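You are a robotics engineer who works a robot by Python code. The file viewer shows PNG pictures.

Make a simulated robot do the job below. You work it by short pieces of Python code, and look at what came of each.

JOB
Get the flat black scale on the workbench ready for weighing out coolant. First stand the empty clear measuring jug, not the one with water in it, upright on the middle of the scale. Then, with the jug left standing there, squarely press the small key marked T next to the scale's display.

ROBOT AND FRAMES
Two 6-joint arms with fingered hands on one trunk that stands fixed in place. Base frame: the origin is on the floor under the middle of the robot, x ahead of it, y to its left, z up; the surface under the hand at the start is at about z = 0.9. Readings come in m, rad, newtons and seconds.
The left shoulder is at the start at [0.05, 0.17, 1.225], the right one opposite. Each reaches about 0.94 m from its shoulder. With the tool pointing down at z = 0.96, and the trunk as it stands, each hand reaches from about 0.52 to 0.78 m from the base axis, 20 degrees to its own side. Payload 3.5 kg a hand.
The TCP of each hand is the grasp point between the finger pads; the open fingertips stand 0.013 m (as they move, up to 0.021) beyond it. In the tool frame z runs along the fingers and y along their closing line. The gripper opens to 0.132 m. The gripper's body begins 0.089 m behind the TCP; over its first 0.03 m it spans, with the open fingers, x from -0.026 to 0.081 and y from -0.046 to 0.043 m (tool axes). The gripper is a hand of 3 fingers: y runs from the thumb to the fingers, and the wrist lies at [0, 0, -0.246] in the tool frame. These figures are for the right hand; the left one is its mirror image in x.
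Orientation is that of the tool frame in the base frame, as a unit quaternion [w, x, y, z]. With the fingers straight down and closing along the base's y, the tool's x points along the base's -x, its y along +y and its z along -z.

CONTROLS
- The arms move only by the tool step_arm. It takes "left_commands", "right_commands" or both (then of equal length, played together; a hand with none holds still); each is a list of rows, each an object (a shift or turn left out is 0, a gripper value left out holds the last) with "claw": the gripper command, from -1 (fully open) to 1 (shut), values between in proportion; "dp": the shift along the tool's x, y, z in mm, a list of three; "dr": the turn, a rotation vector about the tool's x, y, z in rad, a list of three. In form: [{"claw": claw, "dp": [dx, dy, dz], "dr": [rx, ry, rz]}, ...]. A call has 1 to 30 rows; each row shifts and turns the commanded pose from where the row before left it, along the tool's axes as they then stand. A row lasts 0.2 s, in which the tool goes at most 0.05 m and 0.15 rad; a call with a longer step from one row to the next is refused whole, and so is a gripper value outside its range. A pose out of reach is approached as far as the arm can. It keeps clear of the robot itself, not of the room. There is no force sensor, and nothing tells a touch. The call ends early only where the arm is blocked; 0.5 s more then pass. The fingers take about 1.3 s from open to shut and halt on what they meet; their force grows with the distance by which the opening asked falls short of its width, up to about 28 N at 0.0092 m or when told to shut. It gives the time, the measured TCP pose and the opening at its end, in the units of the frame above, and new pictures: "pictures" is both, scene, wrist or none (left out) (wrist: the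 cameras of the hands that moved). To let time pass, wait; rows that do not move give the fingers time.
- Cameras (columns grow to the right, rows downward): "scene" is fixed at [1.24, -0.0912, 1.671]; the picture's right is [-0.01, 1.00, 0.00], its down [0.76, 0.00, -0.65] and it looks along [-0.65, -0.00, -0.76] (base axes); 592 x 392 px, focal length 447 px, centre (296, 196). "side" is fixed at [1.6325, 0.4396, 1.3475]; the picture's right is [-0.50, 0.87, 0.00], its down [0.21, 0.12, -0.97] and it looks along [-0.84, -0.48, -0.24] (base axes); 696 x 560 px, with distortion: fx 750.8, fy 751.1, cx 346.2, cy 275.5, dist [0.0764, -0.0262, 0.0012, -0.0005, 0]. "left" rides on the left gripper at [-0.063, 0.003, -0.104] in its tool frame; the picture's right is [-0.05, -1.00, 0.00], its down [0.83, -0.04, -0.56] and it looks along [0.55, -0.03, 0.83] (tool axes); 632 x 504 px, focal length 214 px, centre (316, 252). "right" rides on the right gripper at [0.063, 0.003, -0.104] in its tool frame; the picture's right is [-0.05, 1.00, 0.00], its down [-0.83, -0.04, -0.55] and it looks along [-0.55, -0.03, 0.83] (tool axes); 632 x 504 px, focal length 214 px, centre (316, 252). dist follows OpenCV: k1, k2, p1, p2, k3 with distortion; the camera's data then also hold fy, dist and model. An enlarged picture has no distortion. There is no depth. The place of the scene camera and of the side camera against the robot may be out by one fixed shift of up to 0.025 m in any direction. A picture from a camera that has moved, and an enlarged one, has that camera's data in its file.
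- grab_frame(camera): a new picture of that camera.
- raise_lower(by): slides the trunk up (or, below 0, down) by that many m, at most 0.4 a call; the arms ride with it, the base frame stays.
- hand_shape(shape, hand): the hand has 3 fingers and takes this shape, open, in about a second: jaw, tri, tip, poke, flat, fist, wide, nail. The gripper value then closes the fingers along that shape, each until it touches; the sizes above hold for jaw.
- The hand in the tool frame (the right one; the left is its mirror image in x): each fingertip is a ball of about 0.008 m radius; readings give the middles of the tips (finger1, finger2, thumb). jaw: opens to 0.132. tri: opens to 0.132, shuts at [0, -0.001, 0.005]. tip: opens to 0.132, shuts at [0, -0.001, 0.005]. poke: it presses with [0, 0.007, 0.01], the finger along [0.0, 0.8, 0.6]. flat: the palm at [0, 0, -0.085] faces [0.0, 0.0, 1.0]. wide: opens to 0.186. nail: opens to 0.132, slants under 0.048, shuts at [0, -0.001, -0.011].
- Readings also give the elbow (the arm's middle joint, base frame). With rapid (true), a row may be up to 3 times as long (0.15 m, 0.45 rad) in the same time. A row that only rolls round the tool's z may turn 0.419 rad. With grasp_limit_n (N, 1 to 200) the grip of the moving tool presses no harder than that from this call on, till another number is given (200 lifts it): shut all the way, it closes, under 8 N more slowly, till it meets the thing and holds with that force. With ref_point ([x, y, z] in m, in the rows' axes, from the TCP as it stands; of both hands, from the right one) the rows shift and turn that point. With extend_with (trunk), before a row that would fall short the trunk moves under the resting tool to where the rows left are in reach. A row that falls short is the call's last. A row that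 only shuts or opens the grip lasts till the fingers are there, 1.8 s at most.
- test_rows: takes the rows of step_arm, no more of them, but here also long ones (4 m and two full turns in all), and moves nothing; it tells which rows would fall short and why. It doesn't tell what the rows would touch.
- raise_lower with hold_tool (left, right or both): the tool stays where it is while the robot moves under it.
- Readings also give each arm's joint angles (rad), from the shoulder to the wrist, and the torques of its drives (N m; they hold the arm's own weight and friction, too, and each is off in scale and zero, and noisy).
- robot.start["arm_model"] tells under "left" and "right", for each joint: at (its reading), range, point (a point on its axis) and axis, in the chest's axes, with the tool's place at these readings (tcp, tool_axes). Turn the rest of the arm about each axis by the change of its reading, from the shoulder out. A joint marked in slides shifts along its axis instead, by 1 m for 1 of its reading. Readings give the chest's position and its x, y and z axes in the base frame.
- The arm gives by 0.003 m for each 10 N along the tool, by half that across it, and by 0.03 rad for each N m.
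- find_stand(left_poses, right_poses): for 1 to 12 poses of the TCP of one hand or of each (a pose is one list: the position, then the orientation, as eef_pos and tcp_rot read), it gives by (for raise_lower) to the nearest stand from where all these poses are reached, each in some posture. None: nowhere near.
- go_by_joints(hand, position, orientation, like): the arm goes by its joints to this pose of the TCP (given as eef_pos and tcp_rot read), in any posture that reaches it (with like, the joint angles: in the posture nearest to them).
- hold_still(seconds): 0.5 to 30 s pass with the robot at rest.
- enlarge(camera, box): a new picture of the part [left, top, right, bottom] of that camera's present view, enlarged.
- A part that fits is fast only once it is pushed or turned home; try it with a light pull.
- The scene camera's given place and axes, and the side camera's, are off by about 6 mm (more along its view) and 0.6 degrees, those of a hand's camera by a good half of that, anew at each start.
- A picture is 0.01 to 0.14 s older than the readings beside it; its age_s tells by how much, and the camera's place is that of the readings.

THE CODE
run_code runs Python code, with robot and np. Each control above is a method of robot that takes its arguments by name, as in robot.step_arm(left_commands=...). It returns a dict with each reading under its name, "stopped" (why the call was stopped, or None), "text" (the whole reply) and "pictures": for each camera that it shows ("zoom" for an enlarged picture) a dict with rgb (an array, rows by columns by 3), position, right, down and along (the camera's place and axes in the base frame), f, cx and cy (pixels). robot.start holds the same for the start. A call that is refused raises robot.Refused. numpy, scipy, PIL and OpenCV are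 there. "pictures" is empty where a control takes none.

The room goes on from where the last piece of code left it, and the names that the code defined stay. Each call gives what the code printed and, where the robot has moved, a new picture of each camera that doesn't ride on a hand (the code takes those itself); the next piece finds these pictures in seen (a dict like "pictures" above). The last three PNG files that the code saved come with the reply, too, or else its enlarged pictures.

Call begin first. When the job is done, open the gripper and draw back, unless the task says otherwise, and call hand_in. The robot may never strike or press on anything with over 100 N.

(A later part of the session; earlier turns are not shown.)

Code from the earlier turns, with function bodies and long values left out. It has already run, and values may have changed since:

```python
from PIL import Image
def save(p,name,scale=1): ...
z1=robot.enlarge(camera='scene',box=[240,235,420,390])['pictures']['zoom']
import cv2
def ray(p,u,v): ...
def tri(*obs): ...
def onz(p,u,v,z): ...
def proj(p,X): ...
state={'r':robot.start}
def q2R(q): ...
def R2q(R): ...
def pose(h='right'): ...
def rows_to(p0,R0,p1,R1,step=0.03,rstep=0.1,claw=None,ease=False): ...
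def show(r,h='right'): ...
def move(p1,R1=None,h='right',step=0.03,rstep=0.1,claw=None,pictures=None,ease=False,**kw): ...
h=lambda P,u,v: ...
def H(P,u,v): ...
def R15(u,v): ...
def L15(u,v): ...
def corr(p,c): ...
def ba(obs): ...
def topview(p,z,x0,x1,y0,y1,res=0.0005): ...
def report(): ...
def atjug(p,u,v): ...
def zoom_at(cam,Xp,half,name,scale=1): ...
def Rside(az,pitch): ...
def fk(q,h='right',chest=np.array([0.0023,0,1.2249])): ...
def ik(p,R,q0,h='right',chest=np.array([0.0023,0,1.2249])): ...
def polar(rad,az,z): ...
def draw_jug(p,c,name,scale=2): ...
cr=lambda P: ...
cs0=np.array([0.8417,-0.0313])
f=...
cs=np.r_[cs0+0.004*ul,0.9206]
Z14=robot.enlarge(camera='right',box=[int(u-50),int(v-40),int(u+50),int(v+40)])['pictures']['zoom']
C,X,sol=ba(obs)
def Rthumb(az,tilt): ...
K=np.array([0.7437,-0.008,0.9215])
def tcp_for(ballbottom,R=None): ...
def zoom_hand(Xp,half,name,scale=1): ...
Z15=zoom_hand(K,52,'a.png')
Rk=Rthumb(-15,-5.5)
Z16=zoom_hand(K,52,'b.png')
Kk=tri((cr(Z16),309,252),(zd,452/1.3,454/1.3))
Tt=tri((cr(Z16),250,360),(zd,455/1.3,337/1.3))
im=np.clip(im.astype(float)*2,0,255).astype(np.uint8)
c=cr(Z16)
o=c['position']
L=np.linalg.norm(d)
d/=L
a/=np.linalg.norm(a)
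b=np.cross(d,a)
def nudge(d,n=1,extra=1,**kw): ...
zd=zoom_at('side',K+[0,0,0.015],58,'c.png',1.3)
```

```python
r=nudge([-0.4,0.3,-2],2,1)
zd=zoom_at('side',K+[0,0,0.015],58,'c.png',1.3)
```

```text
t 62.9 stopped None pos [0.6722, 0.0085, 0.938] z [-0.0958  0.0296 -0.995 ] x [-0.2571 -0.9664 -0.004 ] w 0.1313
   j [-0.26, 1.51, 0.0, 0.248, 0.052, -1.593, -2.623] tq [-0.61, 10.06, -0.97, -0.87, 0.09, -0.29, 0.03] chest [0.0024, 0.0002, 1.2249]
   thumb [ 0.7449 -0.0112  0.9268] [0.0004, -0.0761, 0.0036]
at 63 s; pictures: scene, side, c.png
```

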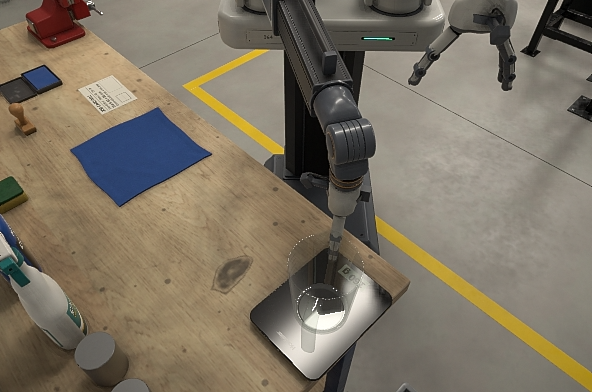

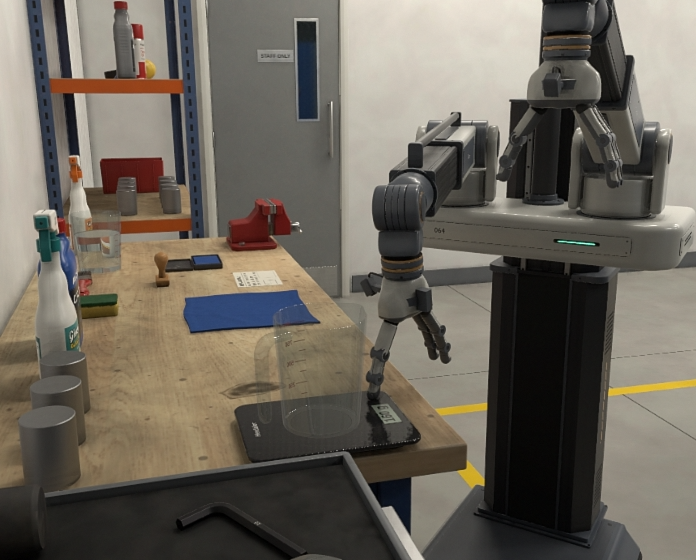

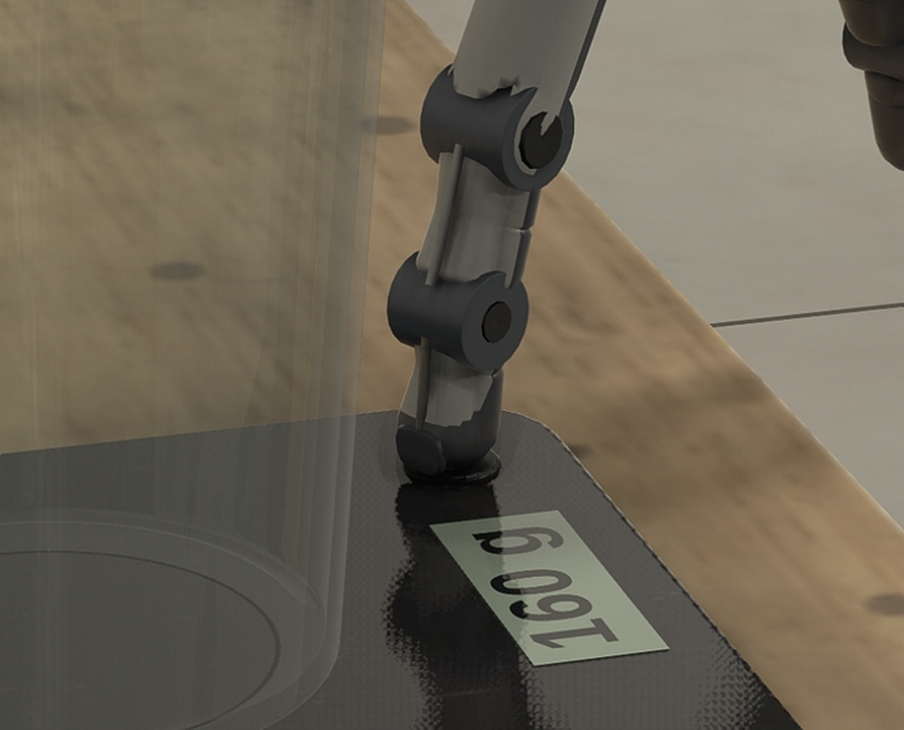

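```python
r=nudge([-0.3,0.3,-1.5],1,1)
zd=zoom_at('side',K+[0,0,0.015],58,'c.png',1.3)
```

```text
t 63.4 stopped None pos [0.6723, 0.0091, 0.9369] z [-0.0919  0.0276 -0.9954] x [-0.2558 -0.9667 -0.0032] w 0.132
   j [-0.26, 1.508, 0.0, 0.248, 0.051, -1.59, -2.623] tq [-0.74, 8.87, -0.98, -0.57, 0.12, -0.28, 0.07] chest [0.0021, 0.0002, 1.2249]
   thumb [ 0.7446 -0.0103  0.9256] [0.0003, -0.0756, 0.0041]
at 63 s; pictures: scene, side, c.png
```

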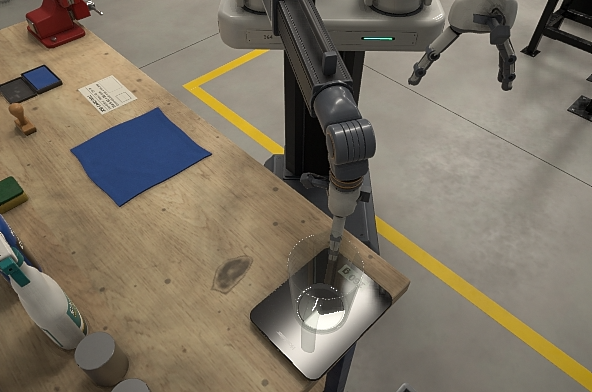

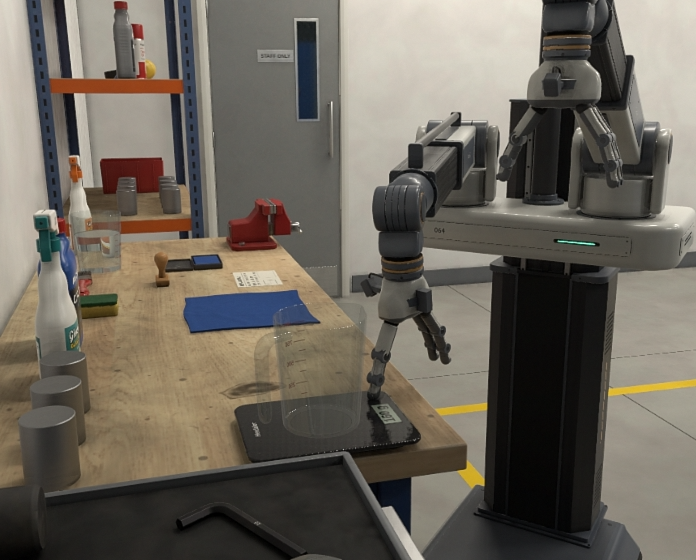

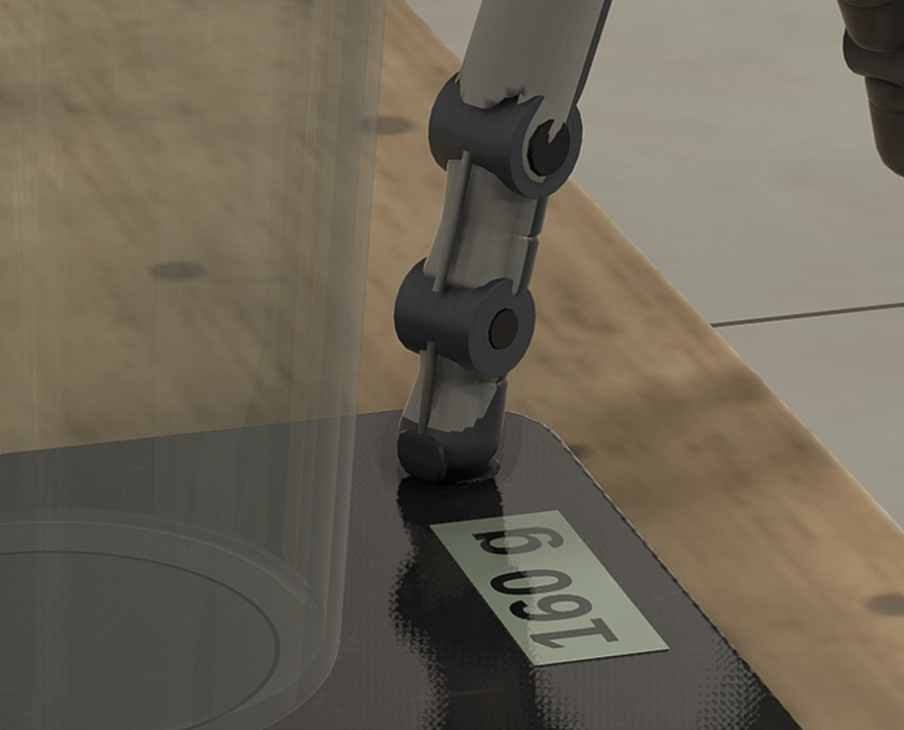

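```python
r=nudge([0,0,18],3,1)
zd=zoom_at('side',K+[0,0,0.015],58,'a.png',1.0)
r=robot.hold_still(seconds=1.5); state['r']=r
zd=zoom_at('side',K+[0,0,0.015],58,'c.png',1.0)
```

```text
t 64.3 stopped None pos [0.6718, 0.0099, 0.9527] z [-0.0974  0.0284 -0.9948] x [-0.257  -0.9664 -0.0024] w 0.1314
   j [-0.26, 1.534, 0.0, 0.248, 0.054, -1.62, -2.623] tq [-0.42, 10.72, -0.99, 0.21, 0.04, -0.16, 0.02] chest [0.0024, 0.0002, 1.2248]
   thumb [ 0.7428 -0.0099  0.9413] [0.0009, -0.0745, 0.0039]
at 66 s; pictures: scene, side, a.png, c.png
```

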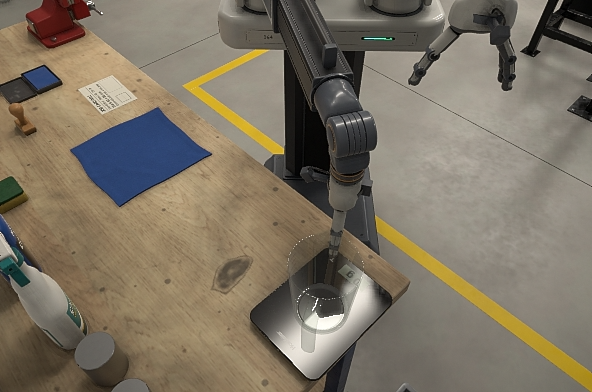

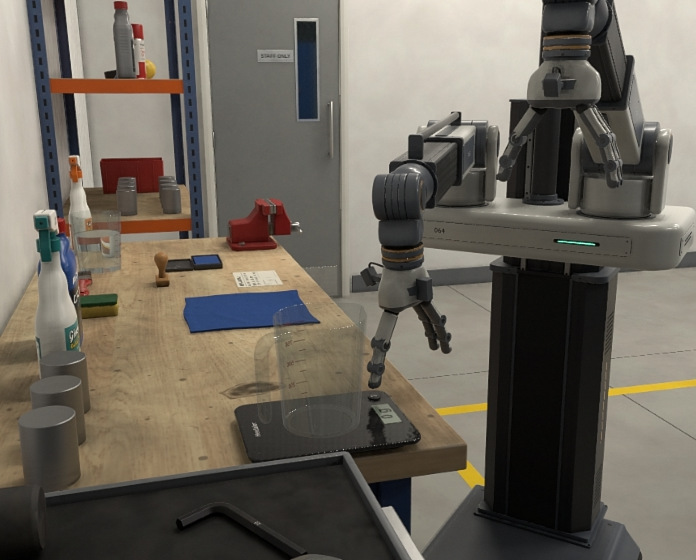

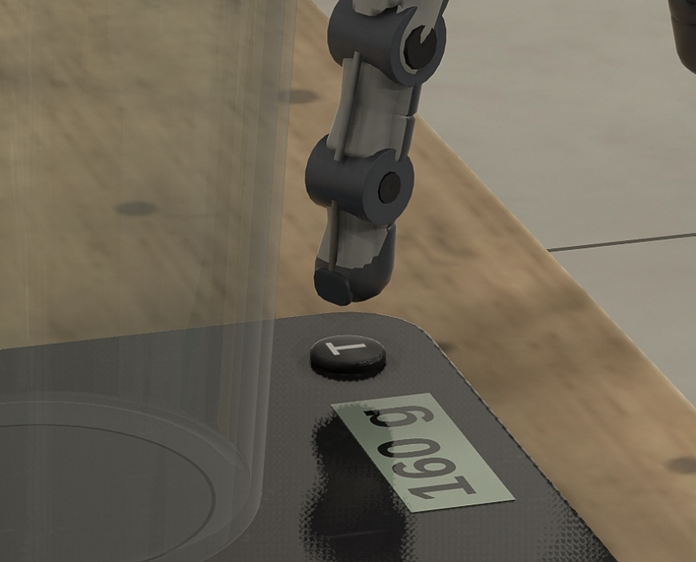

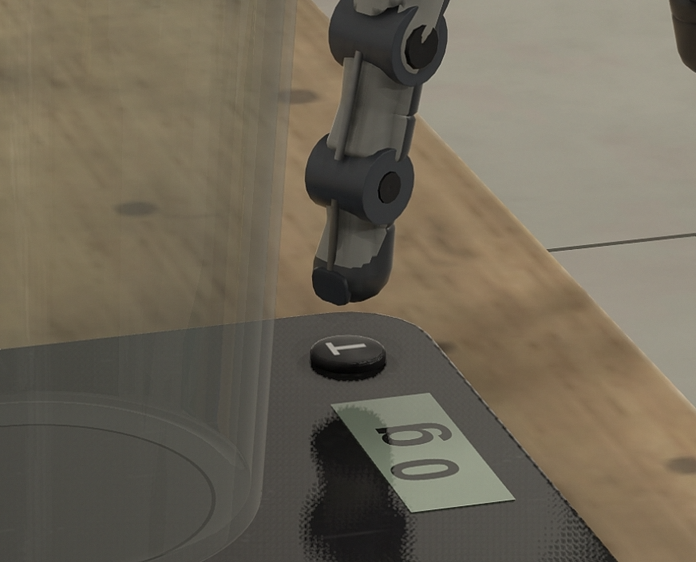

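```python
r=move(tcp_for(K+[-0.07,-0.01,0.06]),Rk,step=0.02,ease=True)
r=move([0.56,-0.18,1.11],Rthumb(-35,-3),step=0.03,ease=True)
r=robot.hold_still(seconds=3); state['r']=r
zd=zoom_at('side',cs+[0,0,0.06],130,'a.png',1.2)
ze=zoom_at('scene',cs+[0,0,0.02],125,None)
t2=topview(ze,0.9185,0.68,1.0,-0.2,0.14); t1=topview(corr(z1,C['scene']),0.9185,0.68,1.0,-0.2,0.14)
for t in (t1,t2):
    cv2.drawMarker(t,f(cs0),(255,0,0),cv2.MARKER_CROSS,14,1)
Image.fromarray(np.hstack([t1,t2])).save('b.png')
zw=robot.enlarge(camera='side',box=[20,150,200,330])['pictures']['zoom']; save(zw,'c.png')
```

```text
t 67.9 stopped None pos [0.6023, 0.0021, 1.0013] z [-0.0868  0.0217 -0.996 ] x [-0.2649 -0.9643  0.0021] w 0.1315
   j [-0.283, 1.609, 0.0, 0.176, 0.045, -1.686, -2.587] tq [-0.69, 10.11, -1.13, 1.59, 0.07, -0.15, 0.06] chest [0.0024, 0.0002, 1.2248]
t 71.0 stopped None pos [0.5603, -0.1814, 1.1112] z [-0.0443  0.0288 -0.9986] x [-0.5724 -0.82    0.0018] w 0.1315
   j [0.037, 1.82, 0.0, 0.117, 0.03, -1.866, -2.56] tq [0.16, 8.31, -1.0, 5.93, -0.05, -0.05, -0.06] chest [0.0023, 0.0, 1.2248]
at 74 s; pictures: scene, side, a.png, b.png, c.png
```

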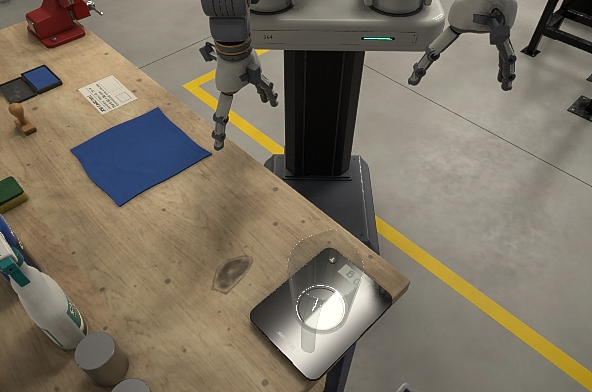

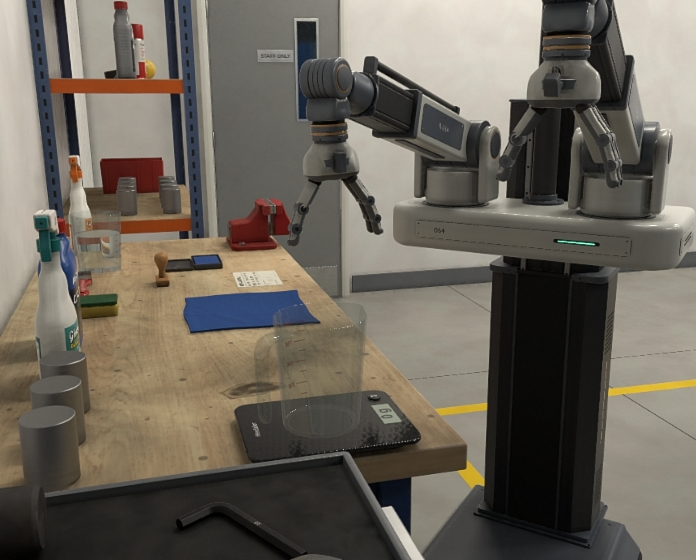

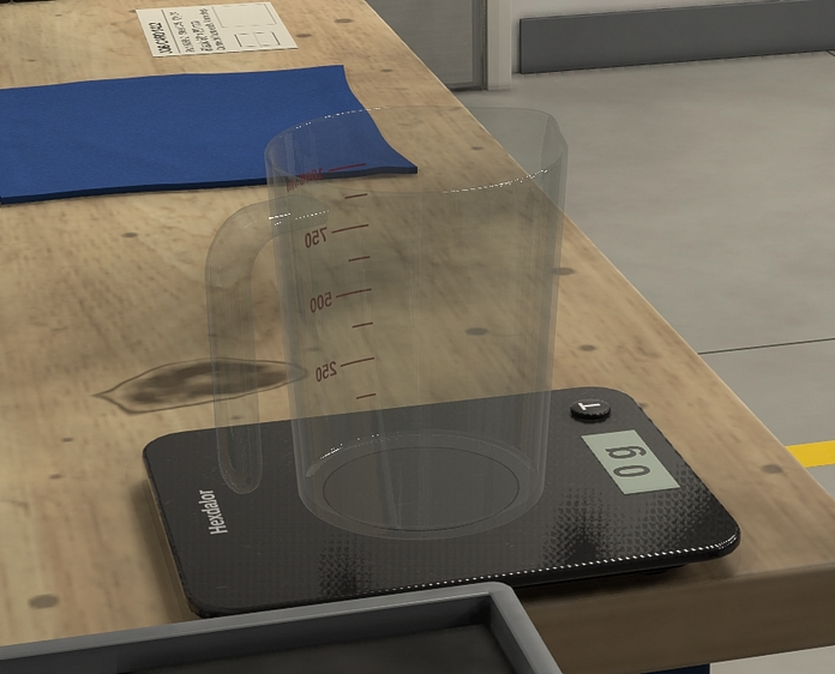

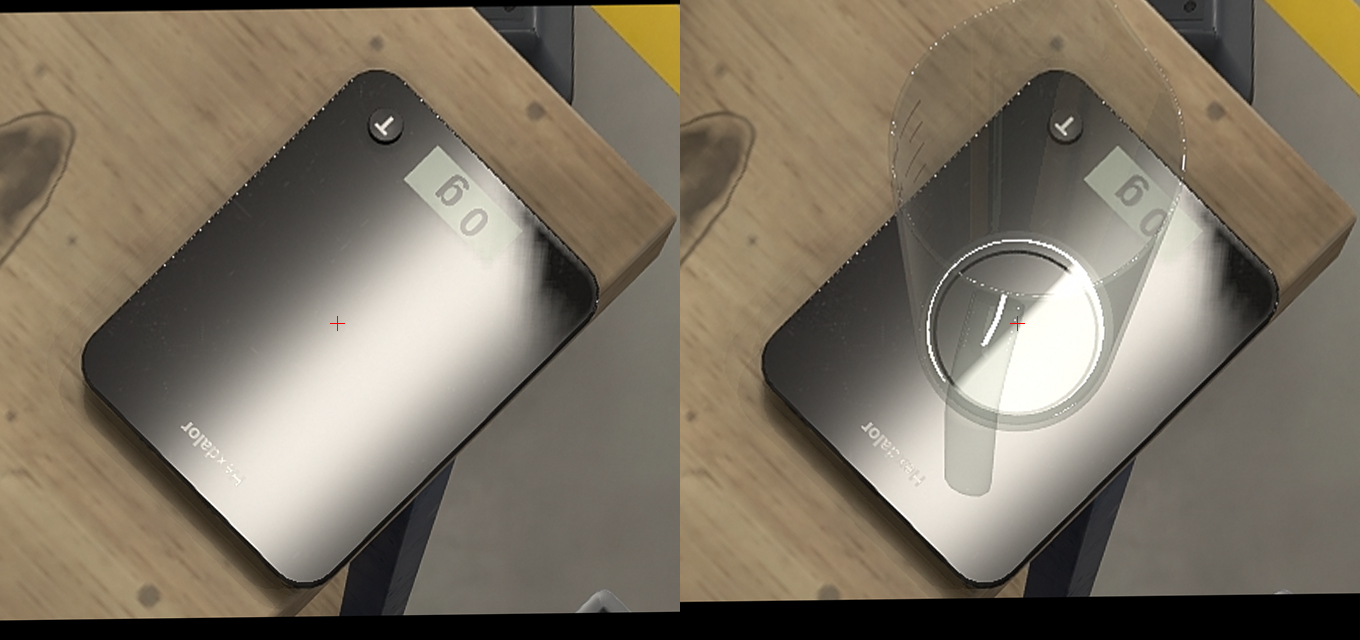

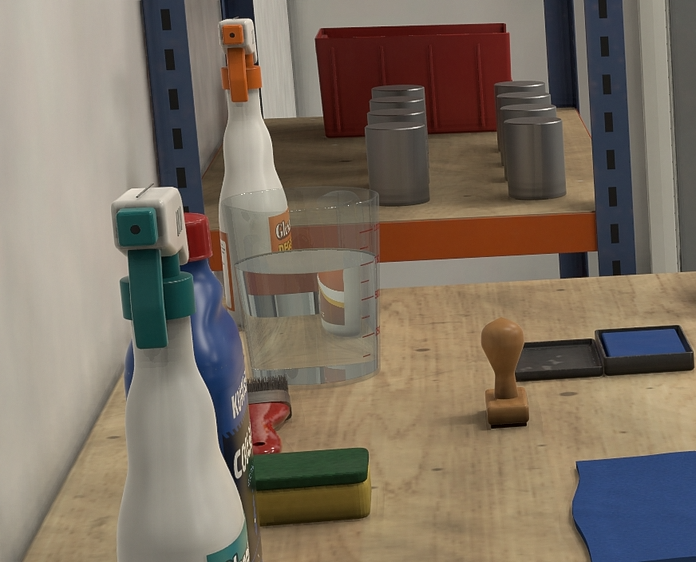

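Request:
hand_in()

```text
Handed in.
```

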